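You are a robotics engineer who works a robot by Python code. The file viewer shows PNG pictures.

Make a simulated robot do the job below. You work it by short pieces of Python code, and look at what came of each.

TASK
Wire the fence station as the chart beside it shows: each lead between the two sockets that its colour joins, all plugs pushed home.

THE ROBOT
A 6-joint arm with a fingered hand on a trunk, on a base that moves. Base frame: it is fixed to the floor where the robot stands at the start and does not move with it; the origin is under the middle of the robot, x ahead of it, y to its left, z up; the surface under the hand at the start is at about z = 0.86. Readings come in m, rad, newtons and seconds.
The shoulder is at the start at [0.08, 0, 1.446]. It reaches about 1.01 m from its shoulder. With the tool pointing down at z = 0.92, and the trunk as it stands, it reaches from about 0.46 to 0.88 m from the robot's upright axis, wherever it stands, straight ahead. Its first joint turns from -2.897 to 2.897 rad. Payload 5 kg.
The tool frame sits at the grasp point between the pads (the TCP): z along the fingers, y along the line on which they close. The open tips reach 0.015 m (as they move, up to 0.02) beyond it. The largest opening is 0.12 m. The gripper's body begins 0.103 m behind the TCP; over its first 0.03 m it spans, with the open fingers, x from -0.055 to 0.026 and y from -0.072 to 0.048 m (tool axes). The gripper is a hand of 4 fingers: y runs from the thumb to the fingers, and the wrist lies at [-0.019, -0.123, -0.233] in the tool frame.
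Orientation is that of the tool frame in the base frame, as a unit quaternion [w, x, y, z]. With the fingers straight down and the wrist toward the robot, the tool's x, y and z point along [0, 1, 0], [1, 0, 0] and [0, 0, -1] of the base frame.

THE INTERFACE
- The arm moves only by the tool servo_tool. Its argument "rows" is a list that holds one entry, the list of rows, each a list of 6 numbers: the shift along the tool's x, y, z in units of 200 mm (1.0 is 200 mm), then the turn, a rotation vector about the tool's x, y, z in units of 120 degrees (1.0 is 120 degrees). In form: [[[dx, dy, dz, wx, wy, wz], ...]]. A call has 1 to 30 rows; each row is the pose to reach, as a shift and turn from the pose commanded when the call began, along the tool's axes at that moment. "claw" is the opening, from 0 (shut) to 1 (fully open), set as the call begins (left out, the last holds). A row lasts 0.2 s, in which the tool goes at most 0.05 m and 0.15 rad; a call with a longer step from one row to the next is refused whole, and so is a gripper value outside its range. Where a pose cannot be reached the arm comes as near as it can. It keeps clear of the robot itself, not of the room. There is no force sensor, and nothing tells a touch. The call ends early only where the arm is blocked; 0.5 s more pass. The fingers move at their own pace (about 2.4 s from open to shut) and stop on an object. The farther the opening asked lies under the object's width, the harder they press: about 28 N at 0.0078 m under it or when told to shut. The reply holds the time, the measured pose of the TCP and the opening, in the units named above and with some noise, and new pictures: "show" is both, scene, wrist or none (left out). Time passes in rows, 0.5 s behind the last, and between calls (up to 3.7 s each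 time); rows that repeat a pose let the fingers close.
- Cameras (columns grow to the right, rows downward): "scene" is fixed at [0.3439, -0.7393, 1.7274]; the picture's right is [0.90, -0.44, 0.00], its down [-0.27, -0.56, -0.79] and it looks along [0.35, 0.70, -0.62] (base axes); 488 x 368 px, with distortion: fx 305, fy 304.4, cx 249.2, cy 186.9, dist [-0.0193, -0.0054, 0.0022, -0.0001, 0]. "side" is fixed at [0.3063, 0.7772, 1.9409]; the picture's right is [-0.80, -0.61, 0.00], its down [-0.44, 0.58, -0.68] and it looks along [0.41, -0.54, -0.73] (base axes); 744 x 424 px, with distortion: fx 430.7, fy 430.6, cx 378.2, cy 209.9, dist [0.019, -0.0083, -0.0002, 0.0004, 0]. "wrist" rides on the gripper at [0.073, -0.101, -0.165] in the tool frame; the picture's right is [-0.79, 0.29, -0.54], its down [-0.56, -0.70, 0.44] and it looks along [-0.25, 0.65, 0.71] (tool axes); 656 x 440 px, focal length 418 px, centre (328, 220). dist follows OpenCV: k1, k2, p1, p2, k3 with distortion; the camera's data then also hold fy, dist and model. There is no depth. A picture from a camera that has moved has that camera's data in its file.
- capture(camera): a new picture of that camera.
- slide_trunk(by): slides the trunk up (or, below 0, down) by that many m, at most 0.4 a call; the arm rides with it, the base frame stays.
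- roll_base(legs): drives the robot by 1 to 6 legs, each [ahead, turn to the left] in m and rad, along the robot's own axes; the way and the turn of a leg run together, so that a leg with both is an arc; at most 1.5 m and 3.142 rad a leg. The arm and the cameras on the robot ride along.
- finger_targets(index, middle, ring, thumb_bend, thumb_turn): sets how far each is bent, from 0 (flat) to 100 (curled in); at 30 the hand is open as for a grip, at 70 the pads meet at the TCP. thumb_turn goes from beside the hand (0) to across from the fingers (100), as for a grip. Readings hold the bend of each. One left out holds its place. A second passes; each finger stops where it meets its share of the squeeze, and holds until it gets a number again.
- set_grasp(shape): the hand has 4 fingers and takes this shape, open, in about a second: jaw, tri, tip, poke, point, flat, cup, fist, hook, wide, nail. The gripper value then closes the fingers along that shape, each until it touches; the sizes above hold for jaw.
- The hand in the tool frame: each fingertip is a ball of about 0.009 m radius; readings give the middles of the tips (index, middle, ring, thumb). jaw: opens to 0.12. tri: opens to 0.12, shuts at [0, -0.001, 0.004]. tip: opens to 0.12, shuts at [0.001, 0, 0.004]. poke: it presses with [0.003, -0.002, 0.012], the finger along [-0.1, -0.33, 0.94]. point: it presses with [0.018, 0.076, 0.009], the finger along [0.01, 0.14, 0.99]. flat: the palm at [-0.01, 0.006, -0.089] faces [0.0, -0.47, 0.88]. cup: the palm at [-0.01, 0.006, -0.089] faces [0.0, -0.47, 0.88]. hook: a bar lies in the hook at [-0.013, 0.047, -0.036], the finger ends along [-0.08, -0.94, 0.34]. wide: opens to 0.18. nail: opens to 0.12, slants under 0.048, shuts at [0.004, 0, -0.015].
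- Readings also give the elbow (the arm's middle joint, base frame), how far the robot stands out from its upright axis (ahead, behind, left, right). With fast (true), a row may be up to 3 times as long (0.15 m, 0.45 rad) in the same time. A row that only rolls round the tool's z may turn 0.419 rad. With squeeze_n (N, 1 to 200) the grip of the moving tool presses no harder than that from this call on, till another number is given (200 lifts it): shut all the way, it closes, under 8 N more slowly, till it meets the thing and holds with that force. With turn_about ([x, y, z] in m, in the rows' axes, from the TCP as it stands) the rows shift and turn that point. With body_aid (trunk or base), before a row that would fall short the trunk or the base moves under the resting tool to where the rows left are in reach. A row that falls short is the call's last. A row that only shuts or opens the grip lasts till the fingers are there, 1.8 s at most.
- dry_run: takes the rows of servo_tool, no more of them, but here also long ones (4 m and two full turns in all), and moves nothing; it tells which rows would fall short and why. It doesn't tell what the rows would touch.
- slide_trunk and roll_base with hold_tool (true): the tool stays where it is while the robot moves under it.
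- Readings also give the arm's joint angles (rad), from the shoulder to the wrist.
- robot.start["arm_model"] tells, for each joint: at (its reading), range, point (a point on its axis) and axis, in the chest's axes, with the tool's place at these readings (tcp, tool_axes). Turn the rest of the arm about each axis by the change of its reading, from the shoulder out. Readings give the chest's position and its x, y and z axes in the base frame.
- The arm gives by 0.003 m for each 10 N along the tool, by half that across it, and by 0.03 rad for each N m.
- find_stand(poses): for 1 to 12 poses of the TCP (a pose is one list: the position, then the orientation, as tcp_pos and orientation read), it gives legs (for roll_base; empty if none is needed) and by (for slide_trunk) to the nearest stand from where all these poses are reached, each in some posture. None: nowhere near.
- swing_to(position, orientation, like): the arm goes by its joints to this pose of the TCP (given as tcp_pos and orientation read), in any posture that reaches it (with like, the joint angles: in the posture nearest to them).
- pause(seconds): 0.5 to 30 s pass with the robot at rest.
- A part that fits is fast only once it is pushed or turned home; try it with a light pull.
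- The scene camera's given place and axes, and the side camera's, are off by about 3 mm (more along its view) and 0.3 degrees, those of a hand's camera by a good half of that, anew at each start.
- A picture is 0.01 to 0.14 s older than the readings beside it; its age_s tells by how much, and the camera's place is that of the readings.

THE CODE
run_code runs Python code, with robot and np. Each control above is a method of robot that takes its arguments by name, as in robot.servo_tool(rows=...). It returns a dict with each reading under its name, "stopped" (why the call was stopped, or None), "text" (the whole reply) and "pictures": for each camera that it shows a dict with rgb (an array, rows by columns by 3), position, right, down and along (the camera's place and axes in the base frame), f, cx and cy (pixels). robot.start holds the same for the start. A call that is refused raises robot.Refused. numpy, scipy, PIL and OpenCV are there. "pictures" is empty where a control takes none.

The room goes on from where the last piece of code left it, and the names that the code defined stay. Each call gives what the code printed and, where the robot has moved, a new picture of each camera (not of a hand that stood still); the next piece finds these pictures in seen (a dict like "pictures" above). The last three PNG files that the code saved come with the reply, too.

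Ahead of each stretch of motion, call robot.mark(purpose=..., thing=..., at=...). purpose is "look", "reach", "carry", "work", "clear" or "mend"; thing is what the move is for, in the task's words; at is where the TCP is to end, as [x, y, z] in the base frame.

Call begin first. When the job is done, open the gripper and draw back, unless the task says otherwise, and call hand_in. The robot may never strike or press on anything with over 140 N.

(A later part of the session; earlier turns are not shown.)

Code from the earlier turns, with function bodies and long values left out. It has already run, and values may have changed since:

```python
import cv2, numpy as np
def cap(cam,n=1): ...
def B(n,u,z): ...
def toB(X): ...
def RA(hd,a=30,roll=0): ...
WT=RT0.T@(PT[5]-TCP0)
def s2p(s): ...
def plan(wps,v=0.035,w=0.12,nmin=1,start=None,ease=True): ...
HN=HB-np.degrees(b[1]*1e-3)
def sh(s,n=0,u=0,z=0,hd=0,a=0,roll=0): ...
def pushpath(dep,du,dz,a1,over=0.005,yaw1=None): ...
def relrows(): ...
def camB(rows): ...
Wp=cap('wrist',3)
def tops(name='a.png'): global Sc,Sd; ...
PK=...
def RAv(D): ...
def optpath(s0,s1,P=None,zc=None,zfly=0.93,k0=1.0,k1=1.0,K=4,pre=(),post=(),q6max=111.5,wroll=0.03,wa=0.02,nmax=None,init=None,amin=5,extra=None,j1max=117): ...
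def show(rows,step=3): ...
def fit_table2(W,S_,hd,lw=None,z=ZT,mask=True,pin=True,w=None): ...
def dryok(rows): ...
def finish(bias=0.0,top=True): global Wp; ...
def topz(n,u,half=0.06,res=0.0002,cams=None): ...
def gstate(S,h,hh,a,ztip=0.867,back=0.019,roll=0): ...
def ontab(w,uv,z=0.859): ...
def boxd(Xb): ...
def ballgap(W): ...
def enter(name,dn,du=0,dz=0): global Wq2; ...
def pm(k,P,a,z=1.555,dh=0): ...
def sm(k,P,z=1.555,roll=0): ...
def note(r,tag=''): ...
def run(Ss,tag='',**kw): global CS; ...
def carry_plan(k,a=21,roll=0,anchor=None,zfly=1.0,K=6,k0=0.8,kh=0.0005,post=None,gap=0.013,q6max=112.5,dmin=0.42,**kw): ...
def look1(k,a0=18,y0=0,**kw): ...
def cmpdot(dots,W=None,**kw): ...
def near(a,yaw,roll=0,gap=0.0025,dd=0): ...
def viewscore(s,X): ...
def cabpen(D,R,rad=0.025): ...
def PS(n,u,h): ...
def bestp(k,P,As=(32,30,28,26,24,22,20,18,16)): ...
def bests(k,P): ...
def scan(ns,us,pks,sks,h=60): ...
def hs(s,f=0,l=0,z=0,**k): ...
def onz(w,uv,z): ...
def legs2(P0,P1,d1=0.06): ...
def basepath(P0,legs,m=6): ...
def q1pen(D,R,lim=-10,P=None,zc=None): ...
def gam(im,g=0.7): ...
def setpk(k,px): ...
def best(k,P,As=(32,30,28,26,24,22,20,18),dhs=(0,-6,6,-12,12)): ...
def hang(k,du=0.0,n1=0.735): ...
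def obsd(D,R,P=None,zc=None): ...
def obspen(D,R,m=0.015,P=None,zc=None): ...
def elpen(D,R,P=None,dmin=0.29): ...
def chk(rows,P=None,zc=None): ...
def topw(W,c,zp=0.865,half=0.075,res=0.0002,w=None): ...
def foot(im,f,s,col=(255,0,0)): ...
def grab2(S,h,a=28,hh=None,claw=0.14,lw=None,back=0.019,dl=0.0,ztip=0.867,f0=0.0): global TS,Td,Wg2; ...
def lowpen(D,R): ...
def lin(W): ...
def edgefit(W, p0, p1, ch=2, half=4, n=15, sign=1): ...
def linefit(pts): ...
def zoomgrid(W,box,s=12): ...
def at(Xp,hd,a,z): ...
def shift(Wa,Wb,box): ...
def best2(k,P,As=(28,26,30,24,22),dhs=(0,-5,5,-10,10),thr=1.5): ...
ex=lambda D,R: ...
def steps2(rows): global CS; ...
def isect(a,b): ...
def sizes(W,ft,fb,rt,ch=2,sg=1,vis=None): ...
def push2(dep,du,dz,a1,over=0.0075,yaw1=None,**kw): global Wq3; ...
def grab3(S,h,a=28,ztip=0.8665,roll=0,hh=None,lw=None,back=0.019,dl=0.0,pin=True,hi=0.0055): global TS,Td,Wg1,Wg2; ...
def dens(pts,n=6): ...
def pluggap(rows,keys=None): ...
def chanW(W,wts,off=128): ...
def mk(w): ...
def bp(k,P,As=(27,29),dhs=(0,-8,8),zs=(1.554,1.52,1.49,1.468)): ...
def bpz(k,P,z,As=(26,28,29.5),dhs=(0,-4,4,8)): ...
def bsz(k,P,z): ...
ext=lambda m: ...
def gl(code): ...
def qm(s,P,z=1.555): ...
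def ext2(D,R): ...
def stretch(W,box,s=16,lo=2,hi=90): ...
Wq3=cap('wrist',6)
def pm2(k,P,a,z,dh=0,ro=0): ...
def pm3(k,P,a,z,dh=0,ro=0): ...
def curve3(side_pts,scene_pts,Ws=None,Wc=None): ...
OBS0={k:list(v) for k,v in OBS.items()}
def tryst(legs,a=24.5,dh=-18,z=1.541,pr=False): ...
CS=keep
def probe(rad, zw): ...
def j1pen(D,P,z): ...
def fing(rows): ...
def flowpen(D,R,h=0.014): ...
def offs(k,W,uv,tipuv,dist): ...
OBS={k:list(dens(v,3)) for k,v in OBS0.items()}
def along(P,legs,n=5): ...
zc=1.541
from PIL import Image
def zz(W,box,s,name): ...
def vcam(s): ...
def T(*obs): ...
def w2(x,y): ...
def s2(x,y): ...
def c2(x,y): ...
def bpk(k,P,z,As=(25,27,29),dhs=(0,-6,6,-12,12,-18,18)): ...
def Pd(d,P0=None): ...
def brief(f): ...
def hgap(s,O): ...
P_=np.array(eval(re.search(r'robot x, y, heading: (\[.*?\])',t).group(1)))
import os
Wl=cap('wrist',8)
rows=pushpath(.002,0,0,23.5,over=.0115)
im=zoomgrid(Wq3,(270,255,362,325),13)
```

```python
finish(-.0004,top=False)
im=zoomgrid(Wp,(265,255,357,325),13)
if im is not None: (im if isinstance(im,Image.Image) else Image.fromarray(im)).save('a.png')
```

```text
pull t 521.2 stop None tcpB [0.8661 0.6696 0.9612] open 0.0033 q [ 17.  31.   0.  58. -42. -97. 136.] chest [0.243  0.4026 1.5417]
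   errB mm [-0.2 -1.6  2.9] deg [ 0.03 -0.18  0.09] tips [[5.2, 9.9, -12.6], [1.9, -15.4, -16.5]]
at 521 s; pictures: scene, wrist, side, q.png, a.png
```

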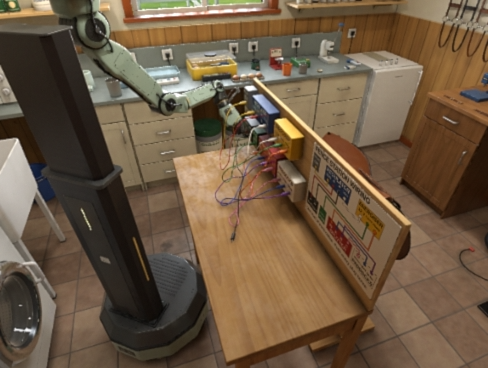

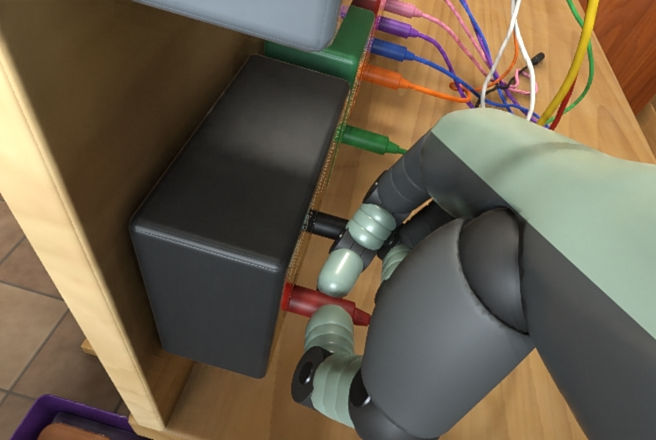

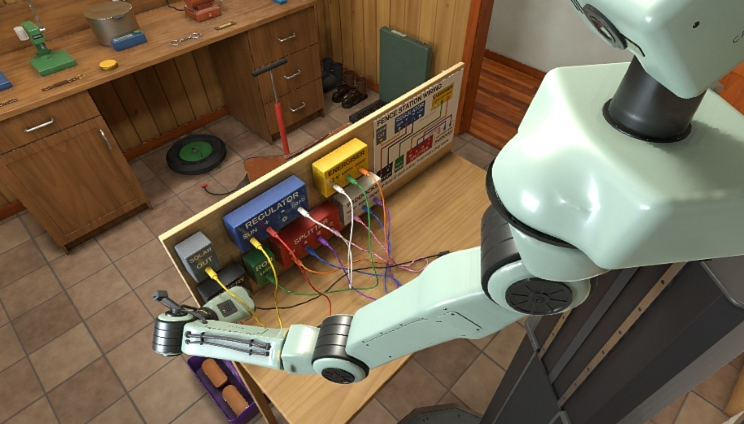

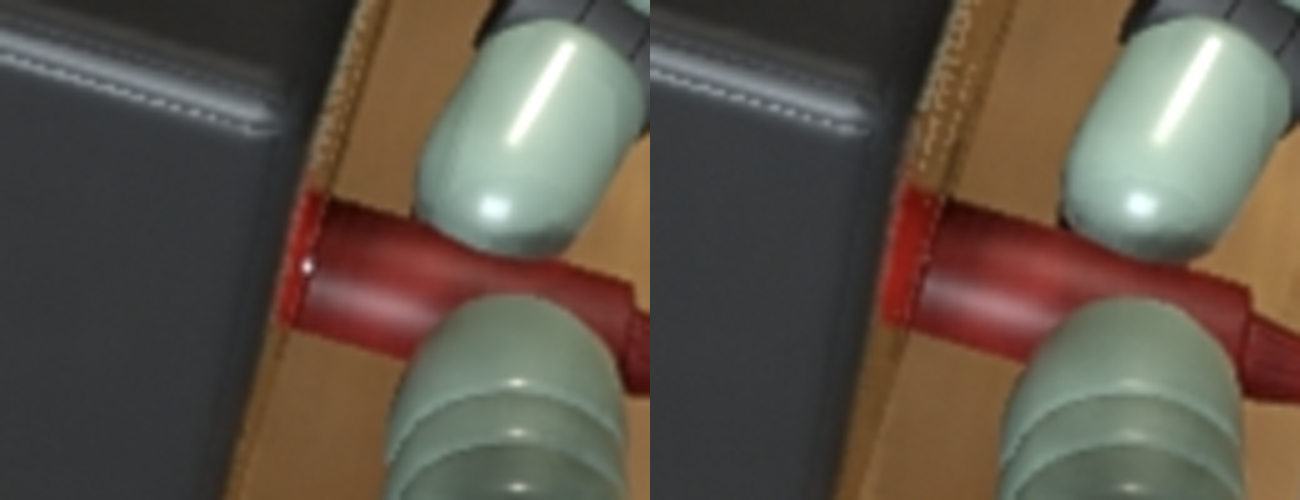

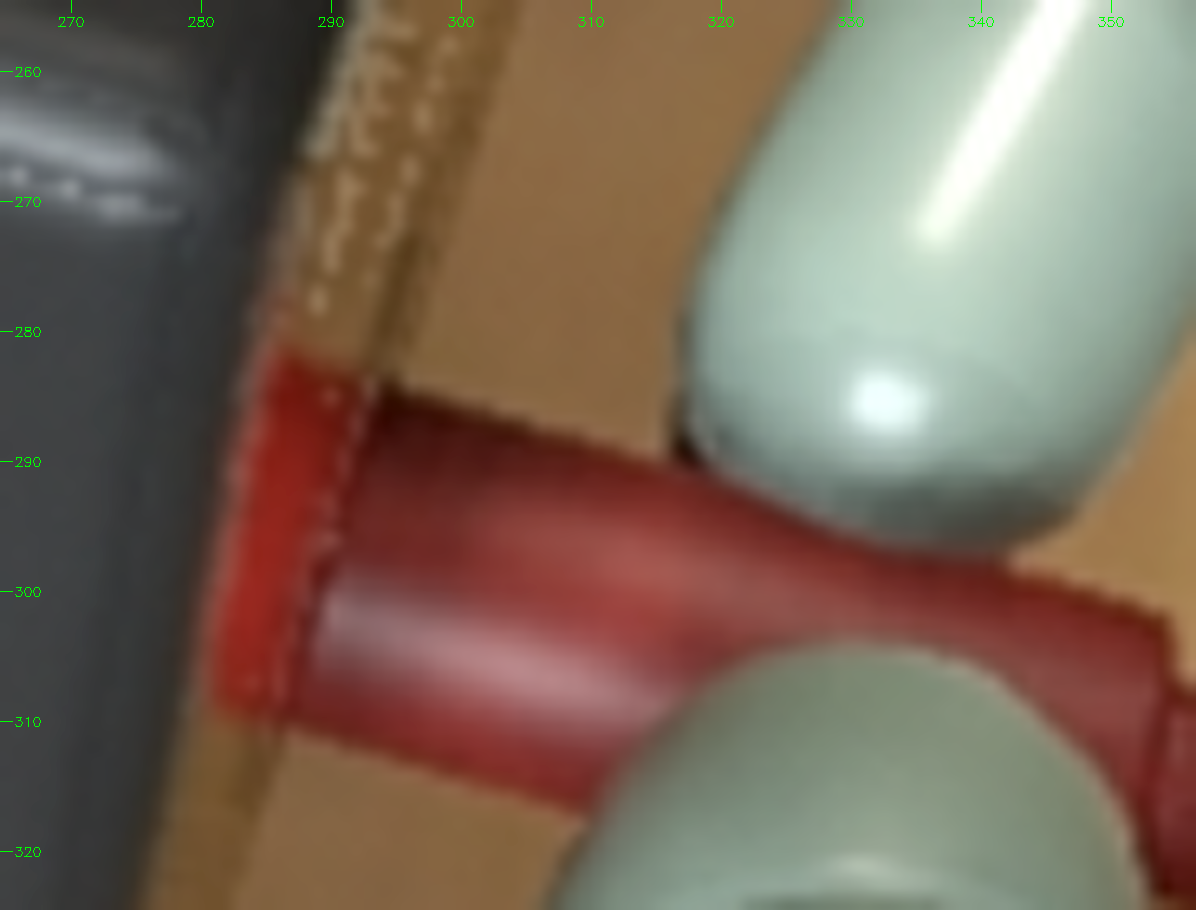

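```python
s0=np.array(CS)
rel=relrows()
w=[sh(s0,n=-.04,u=.012,z=.022),sh(s0,n=-.085,u=.06,z=.035,a=1),sh(s0,n=-.15,u=.075,z=.05,hd=0,a=2)]
rows=rel+list(plan(w,v=.032,w=.12,start=rel[-1]))
print(len(rows),steps2(rows)); chk(rows,P_,zc); ok=dryok(rows)
if ok:
    robot.mark(purpose='clear',thing='red lead, second plug',at=[float(x) for x in rows[-1][:3]])
    r=run(rows,'release',claw=.15,squeeze_n=200)
    Ws=cap('side',6);Wc=cap('scene',6); zz(Ws,(180,150,480,380),4,'a.png'); zz(Wc,(200,90,320,250),7,'b.png')
```

```text
10 [0.0284 0.0076]
rows 10 joint margin -2.9(row 9) hand 14 cam 57 wrist 149 | over table hand 140 cam 279 q [  -0.   21.    0.   58.  -44. -118.  134.] [ 17.  31.   0.  82. -42. -97. 140.]
cord gap mm [15, 15, 17, 14, 5, -1, 15, 42, 63, 73]
margins [18, 17, 15, 12, 9, 7, 4, 1, -2, -3] steps [0.028 0.008]
1 would fall short: row 9, 10, 11 (row 9: joint 5 at its end (1 is at the shoulder); short by 0.012 m and 0.0 rad; no clear posture reaches the last pose from here; it does with the tool turned by [0.227, -0.052, 0.105] rad about the base axes; with body_aid the robot looks for a place from which the rows are in reach)
fingertips at the last pose, as now bent (base frame): [[0.802, 0.638, 1.024], [0.768, 0.659, 1.065], [0.746, 0.666, 1.063], [0.803, 0.663, 1.026]]
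at 521 s; pictures: scene, wrist, side
```

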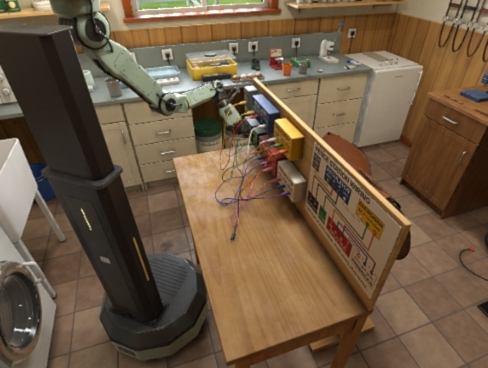

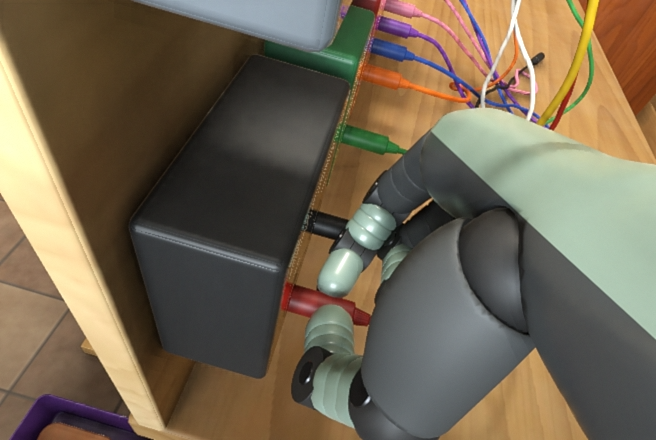

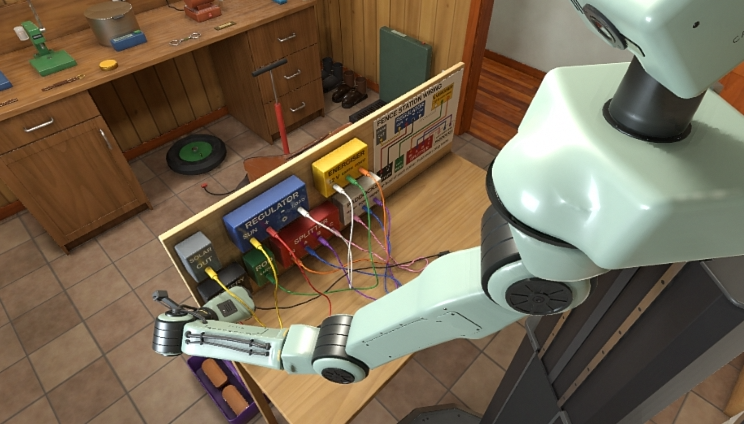

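```python
S,h=PK['bk2']
for hh in (258,266,274,280,286,295):
    o=[]
    for a in (22,25,28):
        g=gstate(S,h,hh+HN,a); D=np.array([g]); R=np.array([RA(*g[3:])])
        o.append((a,int(qm(g,P_,zc)[0]),int(obsd(D,R,P_,zc)[0]*1e3)))
    p,R=s2p(gstate(S,h,hh+HN,25)); print(hh,o,'wrist',np.round(toB(p+R@WT),3))
brief(obsd); brief(gstate); brief(grab3)
```

```text
258 [(22, -2, -25), (25, -5, -36), (28, -99, -44)] wrist [0.778 0.167 1.055]
266 [(22, 7, -34), (25, 4, -40), (28, 1, -42)] wrist [0.765 0.186 1.055]
274 [(22, 15, -26), (25, 12, -26), (28, 9, -24)] wrist [0.749 0.203 1.055]
280 [(22, 20, -14), (25, 18, -11), (28, 15, -10)] wrist [0.736 0.214 1.055]
286 [(22, 22, 0), (25, 23, 3), (28, 21, -1)] wrist [0.722 0.224 1.055]
295 [(22, 27, 13), (25, 28, 10), (28, 29, 6)] wrist [0.698 0.235 1.055]
obsd (D, R, P=None, zc=None) P POP_JUMP_IF_NOT_NONE:to L1 np .array|self LAST 'robot x, y, heading' [] CALL1 JUMP_FORWARD:to L2 P =>P; ikv D, P zc POP_JUMP_IF_NOT_NONE:to L3 LAST 'chest position' [] 2 [] JUMP_FORWARD:to L4 zc CALL3 UNPACK_SEQUENCE STORE_FAST_STORE_FAST:q, d STORE_FAST_STORE_FAST:_, el np .array|self sum OBS .values|self CALL0 BUILD_LIST CALL2 CALL1 STORE_FAST_LOAD_FAST:O, D None None BUILD_SLICE None 3 BUILD_SLICE BUILD_TUPLE [] R WT @ + =>wr; wr 0.068 BUILD_TUPLE D None None BUILD_SLICE None 3 BUILD_SLICE BUILD_TUPLE [] R WT 0.72 * np .array|self BUILD_LIST (0, 0.01, 0) LIST_EXTEND CALL1 + @ + 0.045 BUILD_TUPLE D None None BUILD_SLICE None 3 BUILD_SLICE BUILD_TUPLE [] R CT @ + 0.022 BUILD_TUPLE D None None BUILD_SLICE None 3 BUILD_SLICE BUILD_TUPLE [] R CT WT + 2 / @ + 0.02 BUILD_TUPLE BUILD_LIST (0.2, 0.4) GET_ITER f SWAP BUILD_LIST SWAP GET_ITER FOR_ITER:to L6 STORE_FAST_LOAD_FAST:f, wr el, wr - f * + 0.052 BUILD_TUPLE LIST_APPEND JUMP_BACKWARD:to L5 END_FOR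 SWAP =>f; + HP2 GET_ITER h SWAP BUILD_LIST SWAP GET_ITER FOR_ITER:to L8 STORE_FAST_LOAD_FAST:h, D None None BUILD_SLICE None 3 BUILD_SLICE BUILD_TUPLE [] R, h @ + 0.012 BUILD_TUPLE LIST_APPEND JUMP_BACKWARD:to L7 END_FOR SWAP =>h; + =>pts; np .min|self pts GET_ITER p r_ SWAP BUILD_LIST SWAP GET_ITER FOR_ITER:to L10 UNPACK_SEQUENCE STORE_FAST_STORE_FAST:p, r_ np .linalg .norm|self p None None BUILD_SLICE None BUILD_TUPLE [] O None [] - 2 ('axis',) CALL_KW .min|self 1 CALL1 r_ - LIST_APPEND JUMP_BACKWARD:to L9 END_FOR SWAP =>r_; =>p; 0 CALL2 RETURN_VALUE SWAP SWAP =>f; RERAISE SWAP SWAP =>h; RERAISE SWAP SWAP =>r_; =>p; RERAISE 

gstate (S, h, hh, a, ztip=0.867, back=0.019, roll=0) S, back dvec h CALL1 * - =>X; grasp_state X 0.019 dvec hh CALL1 * + hh, a ztip, roll ('a', 'ztip', 'roll') CALL_KW RETURN_VALUE 

grab3 (S, h, a=28, ztip=0.8665, roll=0, hh=None, lw=None, back=0.019, dl=0.0, pin=True, hi=0.0055) west Wg CALL1 STORE_FAST_LOAD_FAST:w0, w0 'tcp' [] CS None 3 BINARY_SLICE - =>off; 0 off 2 STORE_SUBSCR hh POP_JUMP_IF_NOT_NONE:to L1 h JUMP_FORWARD:to L2 hh =>hh; S, off 0.6 * - dvec h CALL1 back * - dvec hh 90 + CALL1 dl * + =>X; grasp_state X dvec hh CALL1 0.019 * + hh, a ztip, roll ('a', 'ztip', 'roll') CALL_KW =>gs; plan gs BUILD_LIST 0.008 ('v',) CALL_KW =>rows; clear rows CALL1 None None BUILD_SLICE 0 BUILD_TUPLE [] .min|self CALL0 0.5 COMPARE_OP:bool(>) POP_JUMP_IF_TRUE:to L3  RAISE_VARARGS run rows 'down' CALL2 =>r; cap 'wrist' 1 CALL2 =>G:Wg1; toB ERR -1 [] None 3 BINARY_SLICE CALL1 2 [] hi COMPARE_OP:bool(>) POP_JUMP_IF_FALSE:to L4 sheet crop Wg1 3 ('s',) CALL_KW Wg1 'rgb' [] BUILD_LIST 'g.png' CALL2 print 'HIGH' CALL1 RETURN_CONST:False run CS .copy|self CALL0 BUILD_LIST 'close5' 0.0 5 ('claw', 'squeeze_n') CALL_KW =>r; print r 'bend' [] CALL1 cap 'wrist' 1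 CALL2 =>G:Wg2; cap 'wrist' 3 CALL2 =>G:Wg2; west Wg2 CALL1 =>w; fit_table2 Wg2 S, h hh + 2 / lw, pin ('lw', 'pin') CALL_KW UNPACK_SEQUENCE STORE_FAST_STORE_FAST:S, h =>im; w 'Rt' [] .T S w 'tcp' [] - @ =>G:TS; w 'Rt' [] .T dvec h CALL1 @ =>G:Td; print 'S' TS 1000.0 * 'M' TS 0.018 Td * - 1000.0 * np .degrees|self np .arctan2|self Td 2 [] Td 0 [] CALL2 np .arcsin|self Td 1 [] CALL1 BUILD_LIST CALL1 'tcp z' w 'tcp' [] 2 [] 'PP z' w 'tcp' [] w 'Rt' [] PP @ + 2 [] CALL9 sheet crop Wg1 3 ('s',) CALL_KW crop Wg2 3 ('s',) CALL_KW im BUILD_LIST 'g.png' CALL2 RETURN_CONST:True
at 521 s; pictures: none, as the robot has not moved
```

```python
for f in (ext2,ext,obspen,elpen,j1pen,optpath): brief(f)
```

```text
ext2 (D, R) D None None BUILD_SLICE None 3 BUILD_SLICE BUILD_TUPLE [] MB .T @ =>b; np .clip|self np .minimum|self b None None BUILD_SLICE 1 BUILD_TUPLE [] 0.0 - 0.52 b None None BUILD_SLICE 1 BUILD_TUPLE [] - CALL2 0.1 / 0 1 CALL3 =>wu; np .r_ obspen D, R 0.06 P_ zc CALL5 elpen D, R P_ CALL3 np .maximum|self 0.35 np .linalg .norm|self D None None BUILD_SLICE None 3 BUILD_SLICE BUILD_TUPLE [] Y1 - 1 ('axis',) CALL_KW - 0 CALL2 60 * np .maximum|self b None None BUILD_SLICE 0 BUILD_TUPLE [] 0.705 - 0 CALL2 wu * 120 * BUILD_TUPLE [] RETURN_VALUE 

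<lambda> (m) MAKE_CELL:m m BUILD_TUPLE <code object <lambda> at 0x7f7a4a491a70, file "code283", line 4> MAKE_FUNCTION SET_FUNCTION_ATTRIBUTE:closure RETURN_VALUE 

obspen (D, R, m=0.015, P=None, zc=None) np .minimum|self np .minimum|self np .linalg .norm|self D None None BUILD_SLICE None 3 BUILD_SLICE BUILD_TUPLE [] D 0 None 3 BUILD_SLICE BUILD_TUPLE [] - 1 ('axis',) CALL_KW np .linalg .norm|self D None None BUILD_SLICE None 3 BUILD_SLICE BUILD_TUPLE [] D -1 None 3 BUILD_SLICE BUILD_TUPLE [] - 1 ('axis',) CALL_KW CALL2 0.06 / 1 CALL2 2 ** =>far; np .maximum|self m, far * obsd D, R P, zc CALL4 - 0 CALL2 300 * RETURN_VALUE 

elpen (D, R, P=None, dmin=0.29) P POP_JUMP_IF_NOT_NONE:to L1 np .array|self LAST 'robot x, y, heading' [] CALL1 JUMP_FORWARD:to L2 P =>P; P None 2 BINARY_SLICE 0.08 np .array|self np .cos|self P 2 [] CALL1 np .sin|self P 2 [] CALL1 BUILD_LIST CALL1 * + STORE_FAST_LOAD_FAST:s, D None None BUILD_SLICE None 3 BUILD_SLICE BUILD_TUPLE [] R WT @ + =>wr; np .maximum|self dmin np .linalg .norm|self wr None None BUILD_SLICE None 2 BUILD_SLICE BUILD_TUPLE [] s - 1 ('axis',) CALL_KW - 0 CALL2 200 * RETURN_VALUE 

j1pen (D, P, z) ikv D, P z CALL3 UNPACK_SEQUENCE STORE_FAST_STORE_FAST:q, d =>_; np .maximum|self q None None BUILD_SLICE 0 BUILD_TUPLE [] 119.3 np .maximum|self d 0.66 - 0 CALL2 55 * + - 0 CALL2 1.5 * RETURN_VALUE 

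optpath (s0, s1, P=None, zc=None, zfly=0.93, k0=1.0, k1=1.0, K=4, pre=(), post=(), q6max=111.5, wroll=0.03, wa=0.02, nmax=None, init=None, amin=5, extra=None, j1max=117, kh=0.0006) MAKE_CELL:s0 MAKE_CELL:s1 MAKE_CELL:P MAKE_CELL:zc MAKE_CELL:zfly MAKE_CELL:k0 MAKE_CELL:k1 MAKE_CELL:K MAKE_CELL:pre MAKE_CELL:post MAKE_CELL:q6max MAKE_CELL:wroll MAKE_CELL:wa MAKE_CELL:nmax MAKE_CELL:amin MAKE_CELL:extra MAKE_CELL:j1max MAKE_CELL:kh MAKE_CELL:Bm MAKE_CELL:n MAKE_CELL:wp P POP_JUMP_IF_NOT_NONE:to L1 np .array|self LAST 'robot x, y, heading' [] CALL1 JUMP_FORWARD:to L2 P STORE_DEREF:P zc POP_JUMP_IF_NOT_NONE:to L3 LAST 'chest position' [] 2 [] JUMP_FORWARD:to L4 zc STORE_DEREF:zc np .array|self len pre CALL1 TO_BOOL POP_JUMP_IF_FALSE:to L5 pre -1 [] JUMP_FORWARD:to L6 s0 CALL1 =>a_; np .array|self len post CALL1 TO_BOOL POP_JUMP_IF_FALSE:to L7 post 0 [] JUMP_FORWARD:to L8 s1 CALL1 =>b_; init POP_JUMP_IF_NOT_NONE:to L11 np .array|self np .linspace|self 0 1 K 2 + CALL3 1 -1 BINARY_SLICE GET_ITER f SWAP BUILD_LIST SWAP GET_ITER FOR_ITER:to L10 =>f; a_ b_ a_ - f * + LIST_APPEND JUMP_BACKWARD:to L9 END_FOR SWAP =>f; CALL1 JUMP_FORWARD:to L12 np .array|self init CALL1 =>X0; len X0 CALL1 STORE_DEREF:K init POP_JUMP_IF_NOT_NONE:to L13 np .maximum|self X0 None None BUILD_SLICE 2 BUILD_TUPLE [] zfly CALL2 X0 None None BUILD_SLICE 2 BUILD_TUPLE STORE_SUBSCR K 2 + len pre CALL1 + len post CALL1 + STORE_DEREF:n np .r_ 0 BUILD_LIST 2 * np .linspace|self 0 1 n 1 - CALL3 1 BUILD_LIST 2 * BUILD_TUPLE [] =>t; BSpline t np .eye|self n CALL1 2 CALL3 np .linspace|self 0 1 48 CALL3 CALL1 STORE_DEREF:Bm K post pre s0 s1 BUILD_TUPLE <code object wp at 0x7f7a4a741570, file "<string>", line 8> MAKE_FUNCTION SET_FUNCTION_ATTRIBUTE:closure STORE_DEREF:wp Bm P amin extra j1max k0 k1 kh n nmax post pre q6max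 s0 s1 wa wp wroll zc zfly BUILD_TUPLE <code object res at 0x5644a792a320, file "<string>", line 9> MAKE_FUNCTION SET_FUNCTION_ATTRIBUTE:closure =>res; least_squares res X0 SC / .ravel|self CALL0 60 ('max_nfev',) CALL_KW =>o; list wp o .x CALL1 1 None BINARY_SLICE CALL1 RETURN_VALUE SWAP SWAP =>f; RERAISE
at 521 s; pictures: none, as the robot has not moved
```

```python
s0=np.array(CS)
rel=relrows()
w=[sh(s0,n=-.04,u=.012,z=.022,hd=3),sh(s0,n=-.085,u=.06,z=.04,hd=12,a=4),sh(s0,n=-.14,u=.08,z=.075,hd=21,a=8,roll=-3)]
rowsR=rel+list(plan(w,v=.032,w=.12,start=rel[-1]))
print(len(rowsR),steps2(rowsR)); chk(rowsR,P_,zc)
OBS['rd']=[list(x) for x in dens([B(*x) for x in [(.87,.505,1.129),(.845,.505,1.129),(.81,.505,1.115),(.775,.51,1.06),(.73,.51,.97),(.69,.52,.90),(.68,.58,.88),(.75,.65,.93),(.83,.673,.969)]])]
hh=280
gK=gstate(S,h,hh+HN,25,back=.0175); gK[3]-=360 if gK[3]>180 else 0
sH=hs(gK,z=.018); print(sH)
def ex3(D,R): return np.r_[obspen(D,R,.03,P_,zc),elpen(D,R,P_)]
post=[sh(sH,n=-.02,z=.04,hd=6)]
wF=optpath(rowsR[-1],sH,P=P_,zc=zc,zfly=1.0,K=5,post=post,extra=ex3,q6max=109)
rowsF=plan(wF,v=.044,w=.135,start=rowsR[-1]); print(len(rowsF)); chk(rowsF,P_,zc); show(rowsF,2)
```

```text
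10 [0.0287 0.0765]
rows 10 joint margin 10.1(row 9) hand 14 cam 57 wrist 149 | over table hand 140 cam 279 q [  -2.   12.    0.   58.  -52. -105.  123.] [ 17.  31.   0.  95. -42. -97. 136.]
cord gap mm [15, 15, 17, 16, 6, 1, 9, 33, 52, 61]
margins [18, 17, 15, 13, 12, 12, 11, 11, 10, 10] steps [0.029 0.076]
[  0.6384  -0.0046   0.8699 -87.5524  25.       0.    ]
19
rows 19 joint margin 6.0(row 7) hand 158 cam 153 wrist 152 | over table hand 49 cam 191 q [  -1.   -6.    0.   57.  -51. -109.  118.] [ 82.  22.   0. 118. -40. -96. 151.]
cord gap mm [51, 35, 47, 58, 53, 53, 57, 75, 52, 48, 46, 59, 76, 94, 83, 49, 20, 6, -7]
margins [9, 8, 7, 6, 6, 6, 6, 6, 6, 6, 6, 7, 7, 9, 10, 12, 15, 17, 19] steps [0.17  0.361]
    [0.724 0.728 1.032] [15. 31. -3.]
    [0.713 0.644 1.027] [ 7. 30. -1.]
    [0.702 0.559 1.022] [-1. 29. -0.]
    [0.689 0.475 1.021] [-11.  29.   0.]
    [0.672 0.391 1.023] [-22.  28.   0.]
    [0.654 0.307 1.023] [-34.  27.   1.]
    [0.637 0.225 1.009] [-46.  26.   1.]
    [0.623 0.149 0.972] [-59.  25.   1.]
    [0.62  0.09  0.912] [-72.  25.   0.]
    [0.634 0.077 0.87 ] [-80.  25.   0.]
    [0.634 0.077 0.87 ] [-80.  25.   0.]
at 521 s; pictures: none, as the robot has not moved
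```

```python
ok=dryok(rowsR)
if ok:
    robot.mark(purpose='clear',thing='red lead, second plug',at=[float(x) for x in rowsR[-1][:3]])
    r=run(rowsR,'release',claw=.15,squeeze_n=200)
    Ws=cap('side',6);Wc=cap('scene',6); zz(Ws,(180,150,480,380),4,'a.png'); zz(Wc,(200,90,320,250),7,'b.png')
```

```text
release t 523.6 stop None tcpB [0.7267 0.7497 1.0346] open 0.0195 q [  -2.   12.    0.   96.  -52. -105.  123.] chest [0.2427 0.4024 1.5417]
   errB mm [ 0.1 -1.9  1.3] deg [0.11 0.1  0.37] tips [[4.0, 19.2, -14.0], [3.1, -19.3, -16.4]]
at 524 s; pictures: scene, wrist, side, a.png, b.png
```

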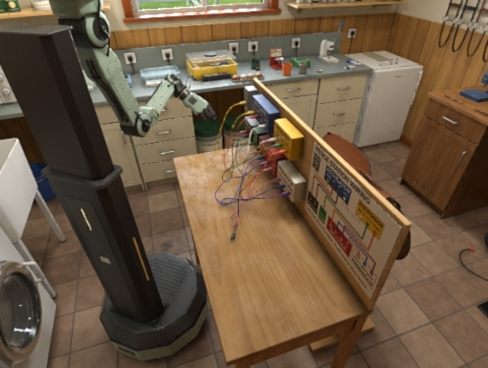

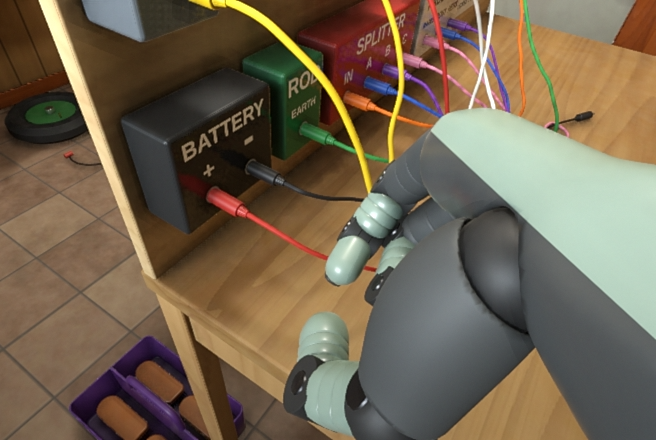

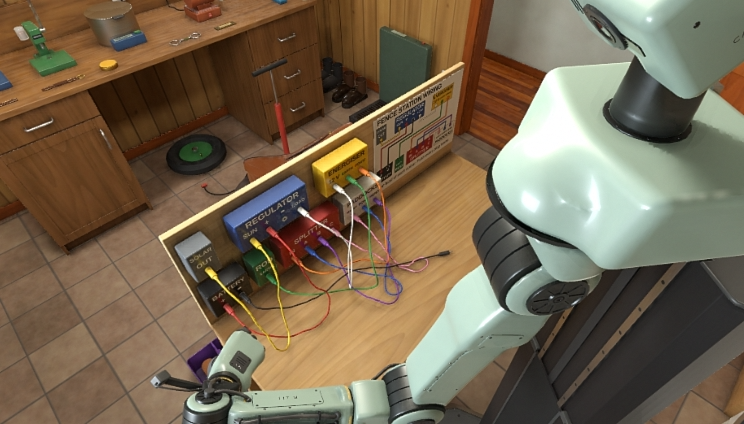

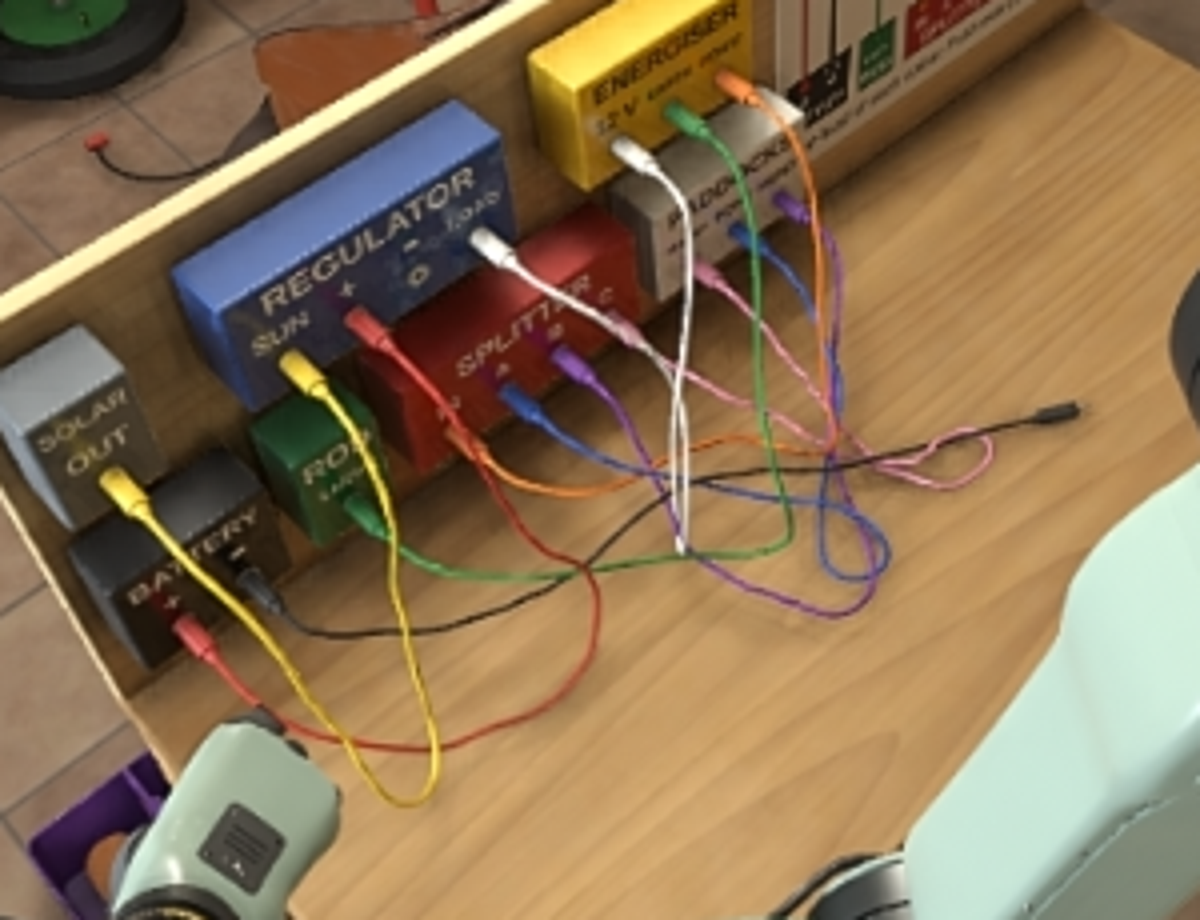

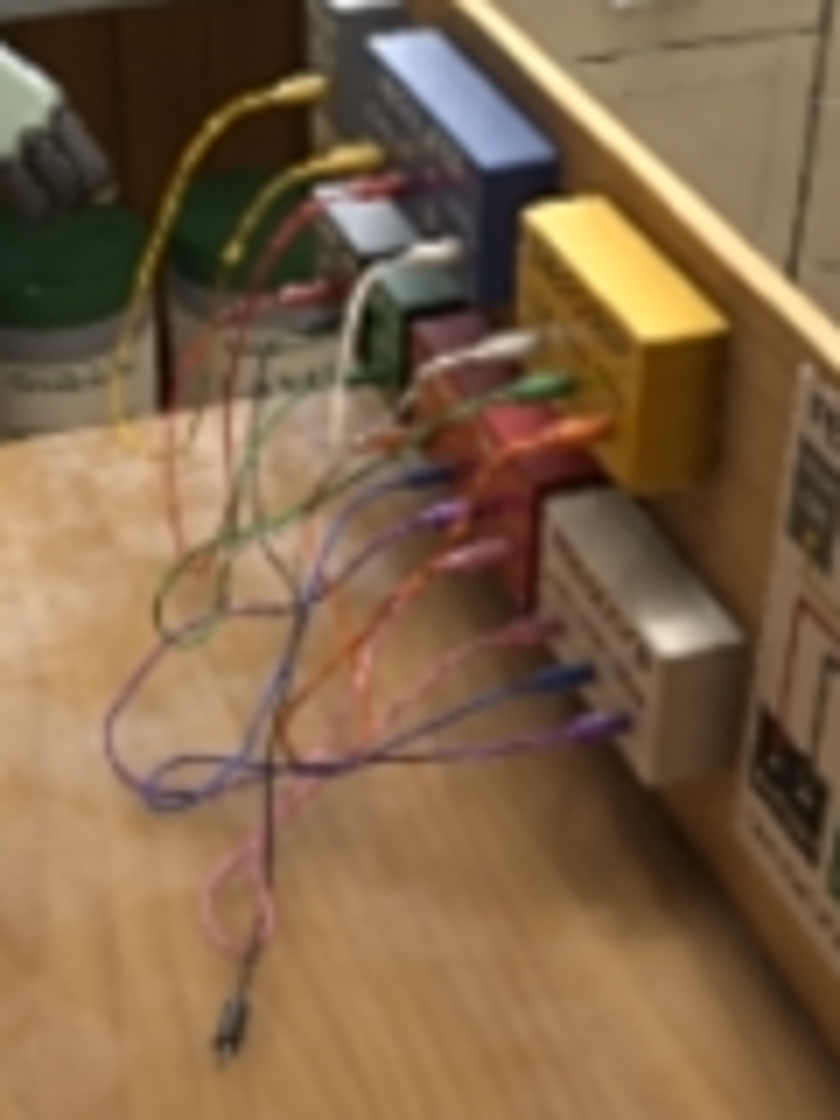

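```python
def s2(x,y): return (180+x/4,150+y/4)
def c2(x,y): return (200+x/7,90+y/7)
cur={'or':([(735,88),(770,100),(800,140),(818,210),(820,290),(825,370),(833,440)],[(590,428),(530,440),(490,470),(455,530),(410,590),(340,655),(280,715)]),
     'gr2':([(690,122),(725,155),(750,220),(757,310),(765,420),(787,510),(775,550)],[(545,385),(480,405),(410,445),(320,500),(230,540),(170,575),(160,625)])}
for k,(sp,cp) in cur.items():
    try:
        C=curve3([s2(*p) for p in sp],[c2(*p) for p in cp],Ws,Wc)
        print(k,np.round(C,3) if C is not None else None)
    except Exception as e: print(k,e)
    print('old',np.round([toB(np.array(x)) for x in OBS0[k]],3).tolist())
tops('a.png')
```

```text
[0.87  0.193 1.128] 0.1   [0.84  0.188 1.132] 0.2   [0.812 0.186 1.111] 0.1   [0.788 0.192 1.063] 0.1   [0.765 0.214 1.013] 0.3   [0.738 0.236 0.965] 0.2   [0.712 0.254 0.922] 1.5
or [[0.887 0.08  1.128]
 [0.857 0.079 1.132]
 [0.83  0.08  1.111]
 [0.806 0.09  1.063]
 [0.786 0.114 1.013]
 [0.762 0.139 0.965]
 [0.738 0.16  0.922]]
old [[0.87, 0.191, 1.129], [0.845, 0.196, 1.134], [0.823, 0.192, 1.123], [0.804, 0.19, 1.092], [0.79, 0.196, 1.054], [0.774, 0.212, 0.993], [0.76, 0.226, 0.924]]
   [0.866 0.24  1.129] 0.1   [0.83  0.242 1.123] 0.1   [0.793 0.254 1.095] 0.2   [0.758 0.283 1.054] 0.3   [0.712 0.322 1.01 ] 0.1   [0.673 0.34  0.963] 0.1   [0.671 0.354 0.932] 0.1
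gr2 [[0.889 0.127 1.129]
 [0.854 0.133 1.123]
 [0.819 0.15  1.095]
 [0.788 0.184 1.054]
 [0.747 0.228 1.01 ]
 [0.711 0.251 0.963]
 [0.711 0.265 0.932]]
old [[0.87, 0.24, 1.129], [0.846, 0.242, 1.13], [0.825, 0.244, 1.123], [0.804, 0.249, 1.111], [0.783, 0.262, 1.089], [0.761, 0.282, 1.061], [0.732, 0.311, 1.026], [0.697, 0.338, 0.995], [0.673, 0.351, 0.972], [0.661, 0.355, 0.95], [0.66, 0.368, 0.936], [0.68, 0.4, 0.92], [0.72, 0.44, 0.92]]
at 524 s; pictures: a.png
```

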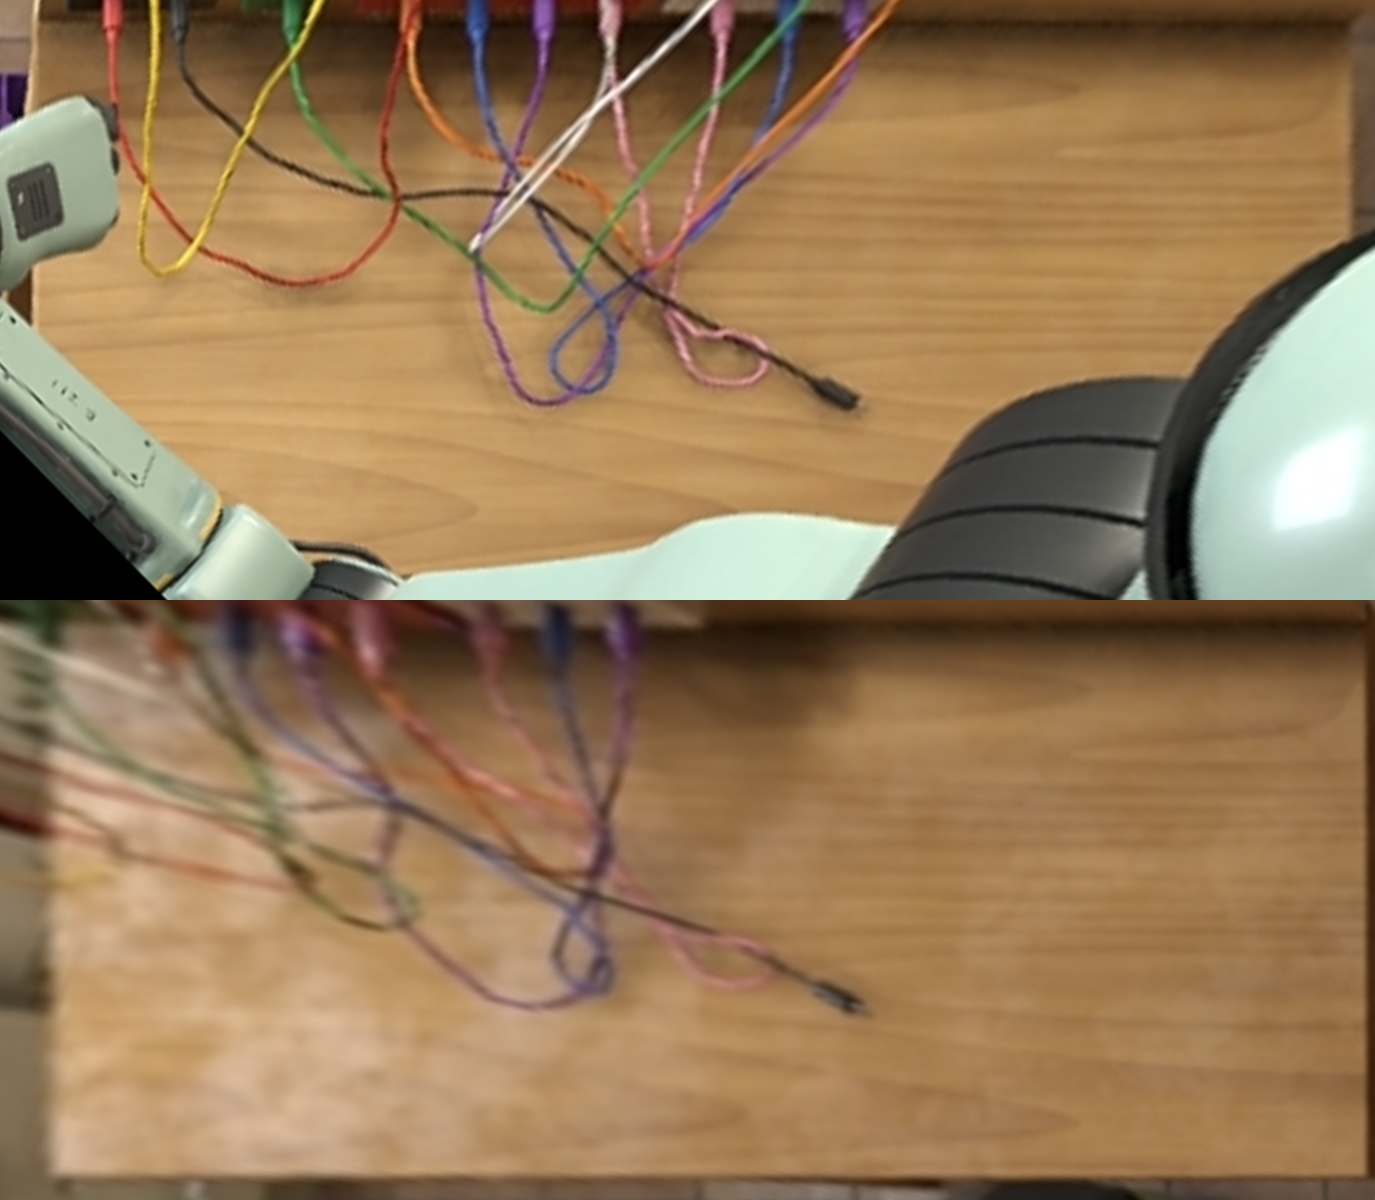

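```python
OBS['or']=[list(x) for x in dens([B(*x) for x in [(.87,.191,1.129),(.84,.188,1.132),(.812,.186,1.111),(.788,.192,1.063),(.765,.214,1.013),(.738,.236,.965),(.712,.254,.922)]])]
OBS['gr2']=[list(x) for x in dens([B(*x) for x in [(.866,.24,1.129),(.83,.242,1.123),(.793,.254,1.095),(.758,.283,1.054),(.712,.322,1.01),(.673,.34,.963),(.671,.354,.932),(.72,.44,.92)]])]
setpk('bk2',(857,404,824,384)); print('earlier',toB(S),h-HN)
PK['bk2']=(S,h)
hh=281
gK=gstate(S,h,hh+HN,25,back=.0175); gK[3]-=360 if gK[3]>180 else 0
sH=hs(gK,z=.018)
post=[sh(sH,n=-.025,z=.04,hd=7)]
def ex3(D,R): return np.r_[obspen(D,R,.05,P_,zc),elpen(D,R,P_)]
wF=optpath(np.array(CS),sH,P=P_,zc=zc,zfly=1.04,K=5,post=post,extra=ex3,q6max=110)
rowsF=plan(wF,v=.044,w=.135); print(len(rowsF),steps2(rowsF)); chk(rowsF,P_,zc); show(rowsF,2); print(fing(rowsF)); print(dryok(rowsF))
```

```text
bk2 [0.627 0.065 0.866] 239
earlier [0.6272 0.0651 0.8655] 243.0
20 [0.0424 0.1266]
rows 20 joint margin 5.0(row 4) hand 160 cam 153 wrist 155 | over table hand 49 cam 191 q [  -1.   -9.    0.   58.  -52. -110.  108.] [ 82.  21.   0. 128. -41. -96. 150.]
cord gap mm [55, 45, 63, 79, 80, 80, 86, 103, 92, 86, 84, 93, 109, 127, 139, 122, 75, 31, 7, -12]
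margins [9, 7, 6, 5, 5, 5, 5, 5, 5, 5, 6, 7, 8, 10, 12, 14, 15, 16, 18, 19] steps [0.042 0.127]
    [0.721 0.73  1.039] [15. 32. -3.]
    [0.703 0.648 1.054] [10. 32. -1.]
    [0.689 0.565 1.059] [ 3. 31. -0.]
    [0.675 0.481 1.058] [-6. 30.  0.]
    [0.658 0.398 1.058] [-16.  28.   1.]
    [0.635 0.317 1.056] [-27.  26.   1.]
    [0.609 0.237 1.042] [-38.  25.   3.]
    [0.59  0.163 1.006] [-50.  24.   4.]
    [0.6   0.106 0.945] [-64.  25.   2.]
    [0.626 0.078 0.883] [-76.  25.   0.]
    [0.634 0.077 0.87 ] [-79.  25.   0.]
[185, 193, 200, 204, 205, 205, 205, 205, 205, 204, 203, 198, 188, 174, 152, 124, 92, 57, 30, 17]
True
at 524 s; pictures: scene, wrist, side
```

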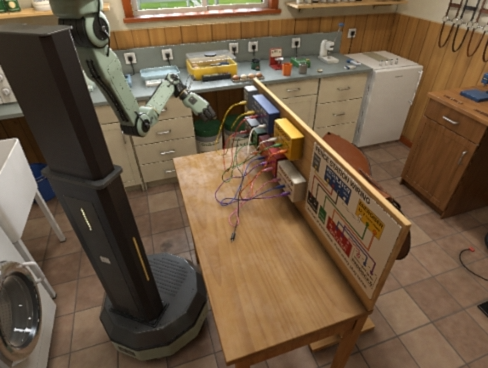

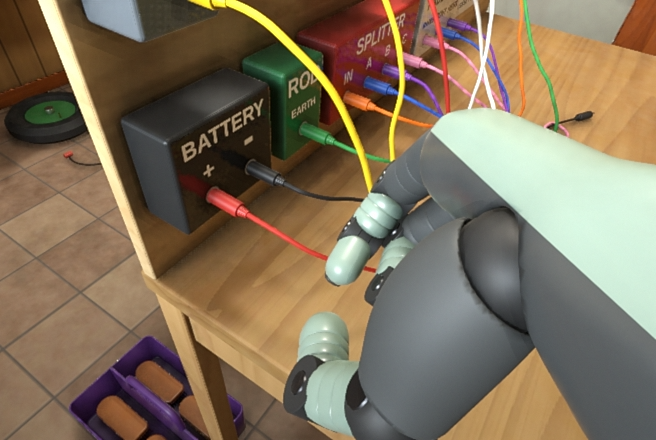

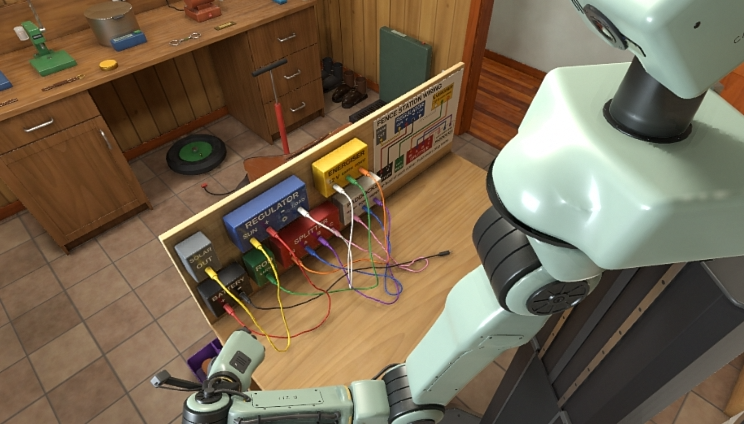

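```python
robot.mark(purpose='reach',thing='black lead, second plug',at=[float(x) for x in gK[:3]])
r=run(rowsF,'fly',claw=.27)
cap('wrist');Wg=cap('wrist',4);S1,hd1,im=fit_table2(Wg,S,h-1.5)
(im if isinstance(im,Image.Image) else Image.fromarray(im)).save('a.png')
Ws=cap('side',4);Wc=cap('scene',4); zz(Ws,(330,150,500,320),6,'b.png'); zz(Wc,(190,130,310,260),8,'c.png')
```

```text
fly t 529.0 stop None tcpB [0.6343 0.0755 0.8704] open 0.0317 q [ 82.  21.   0.  58. -41. -96. 150.] chest [0.2428 0.4025 1.5418]
   errB mm [ 0.5 -1.7  0.5] deg [ 0.18 -0.04 -0.03] tips [[3.2, 25.6, -13.7], [3.5, -26.1, -16.4]]
[(428, [0.1, 4.1, 234.4]), (376, [0.1, 4.2, 235.1])]
plug [0.6268 0.0692 0.8655] hd rel 242.0
at 529 s; pictures: scene, wrist, side, a.png, b.png, c.png
```

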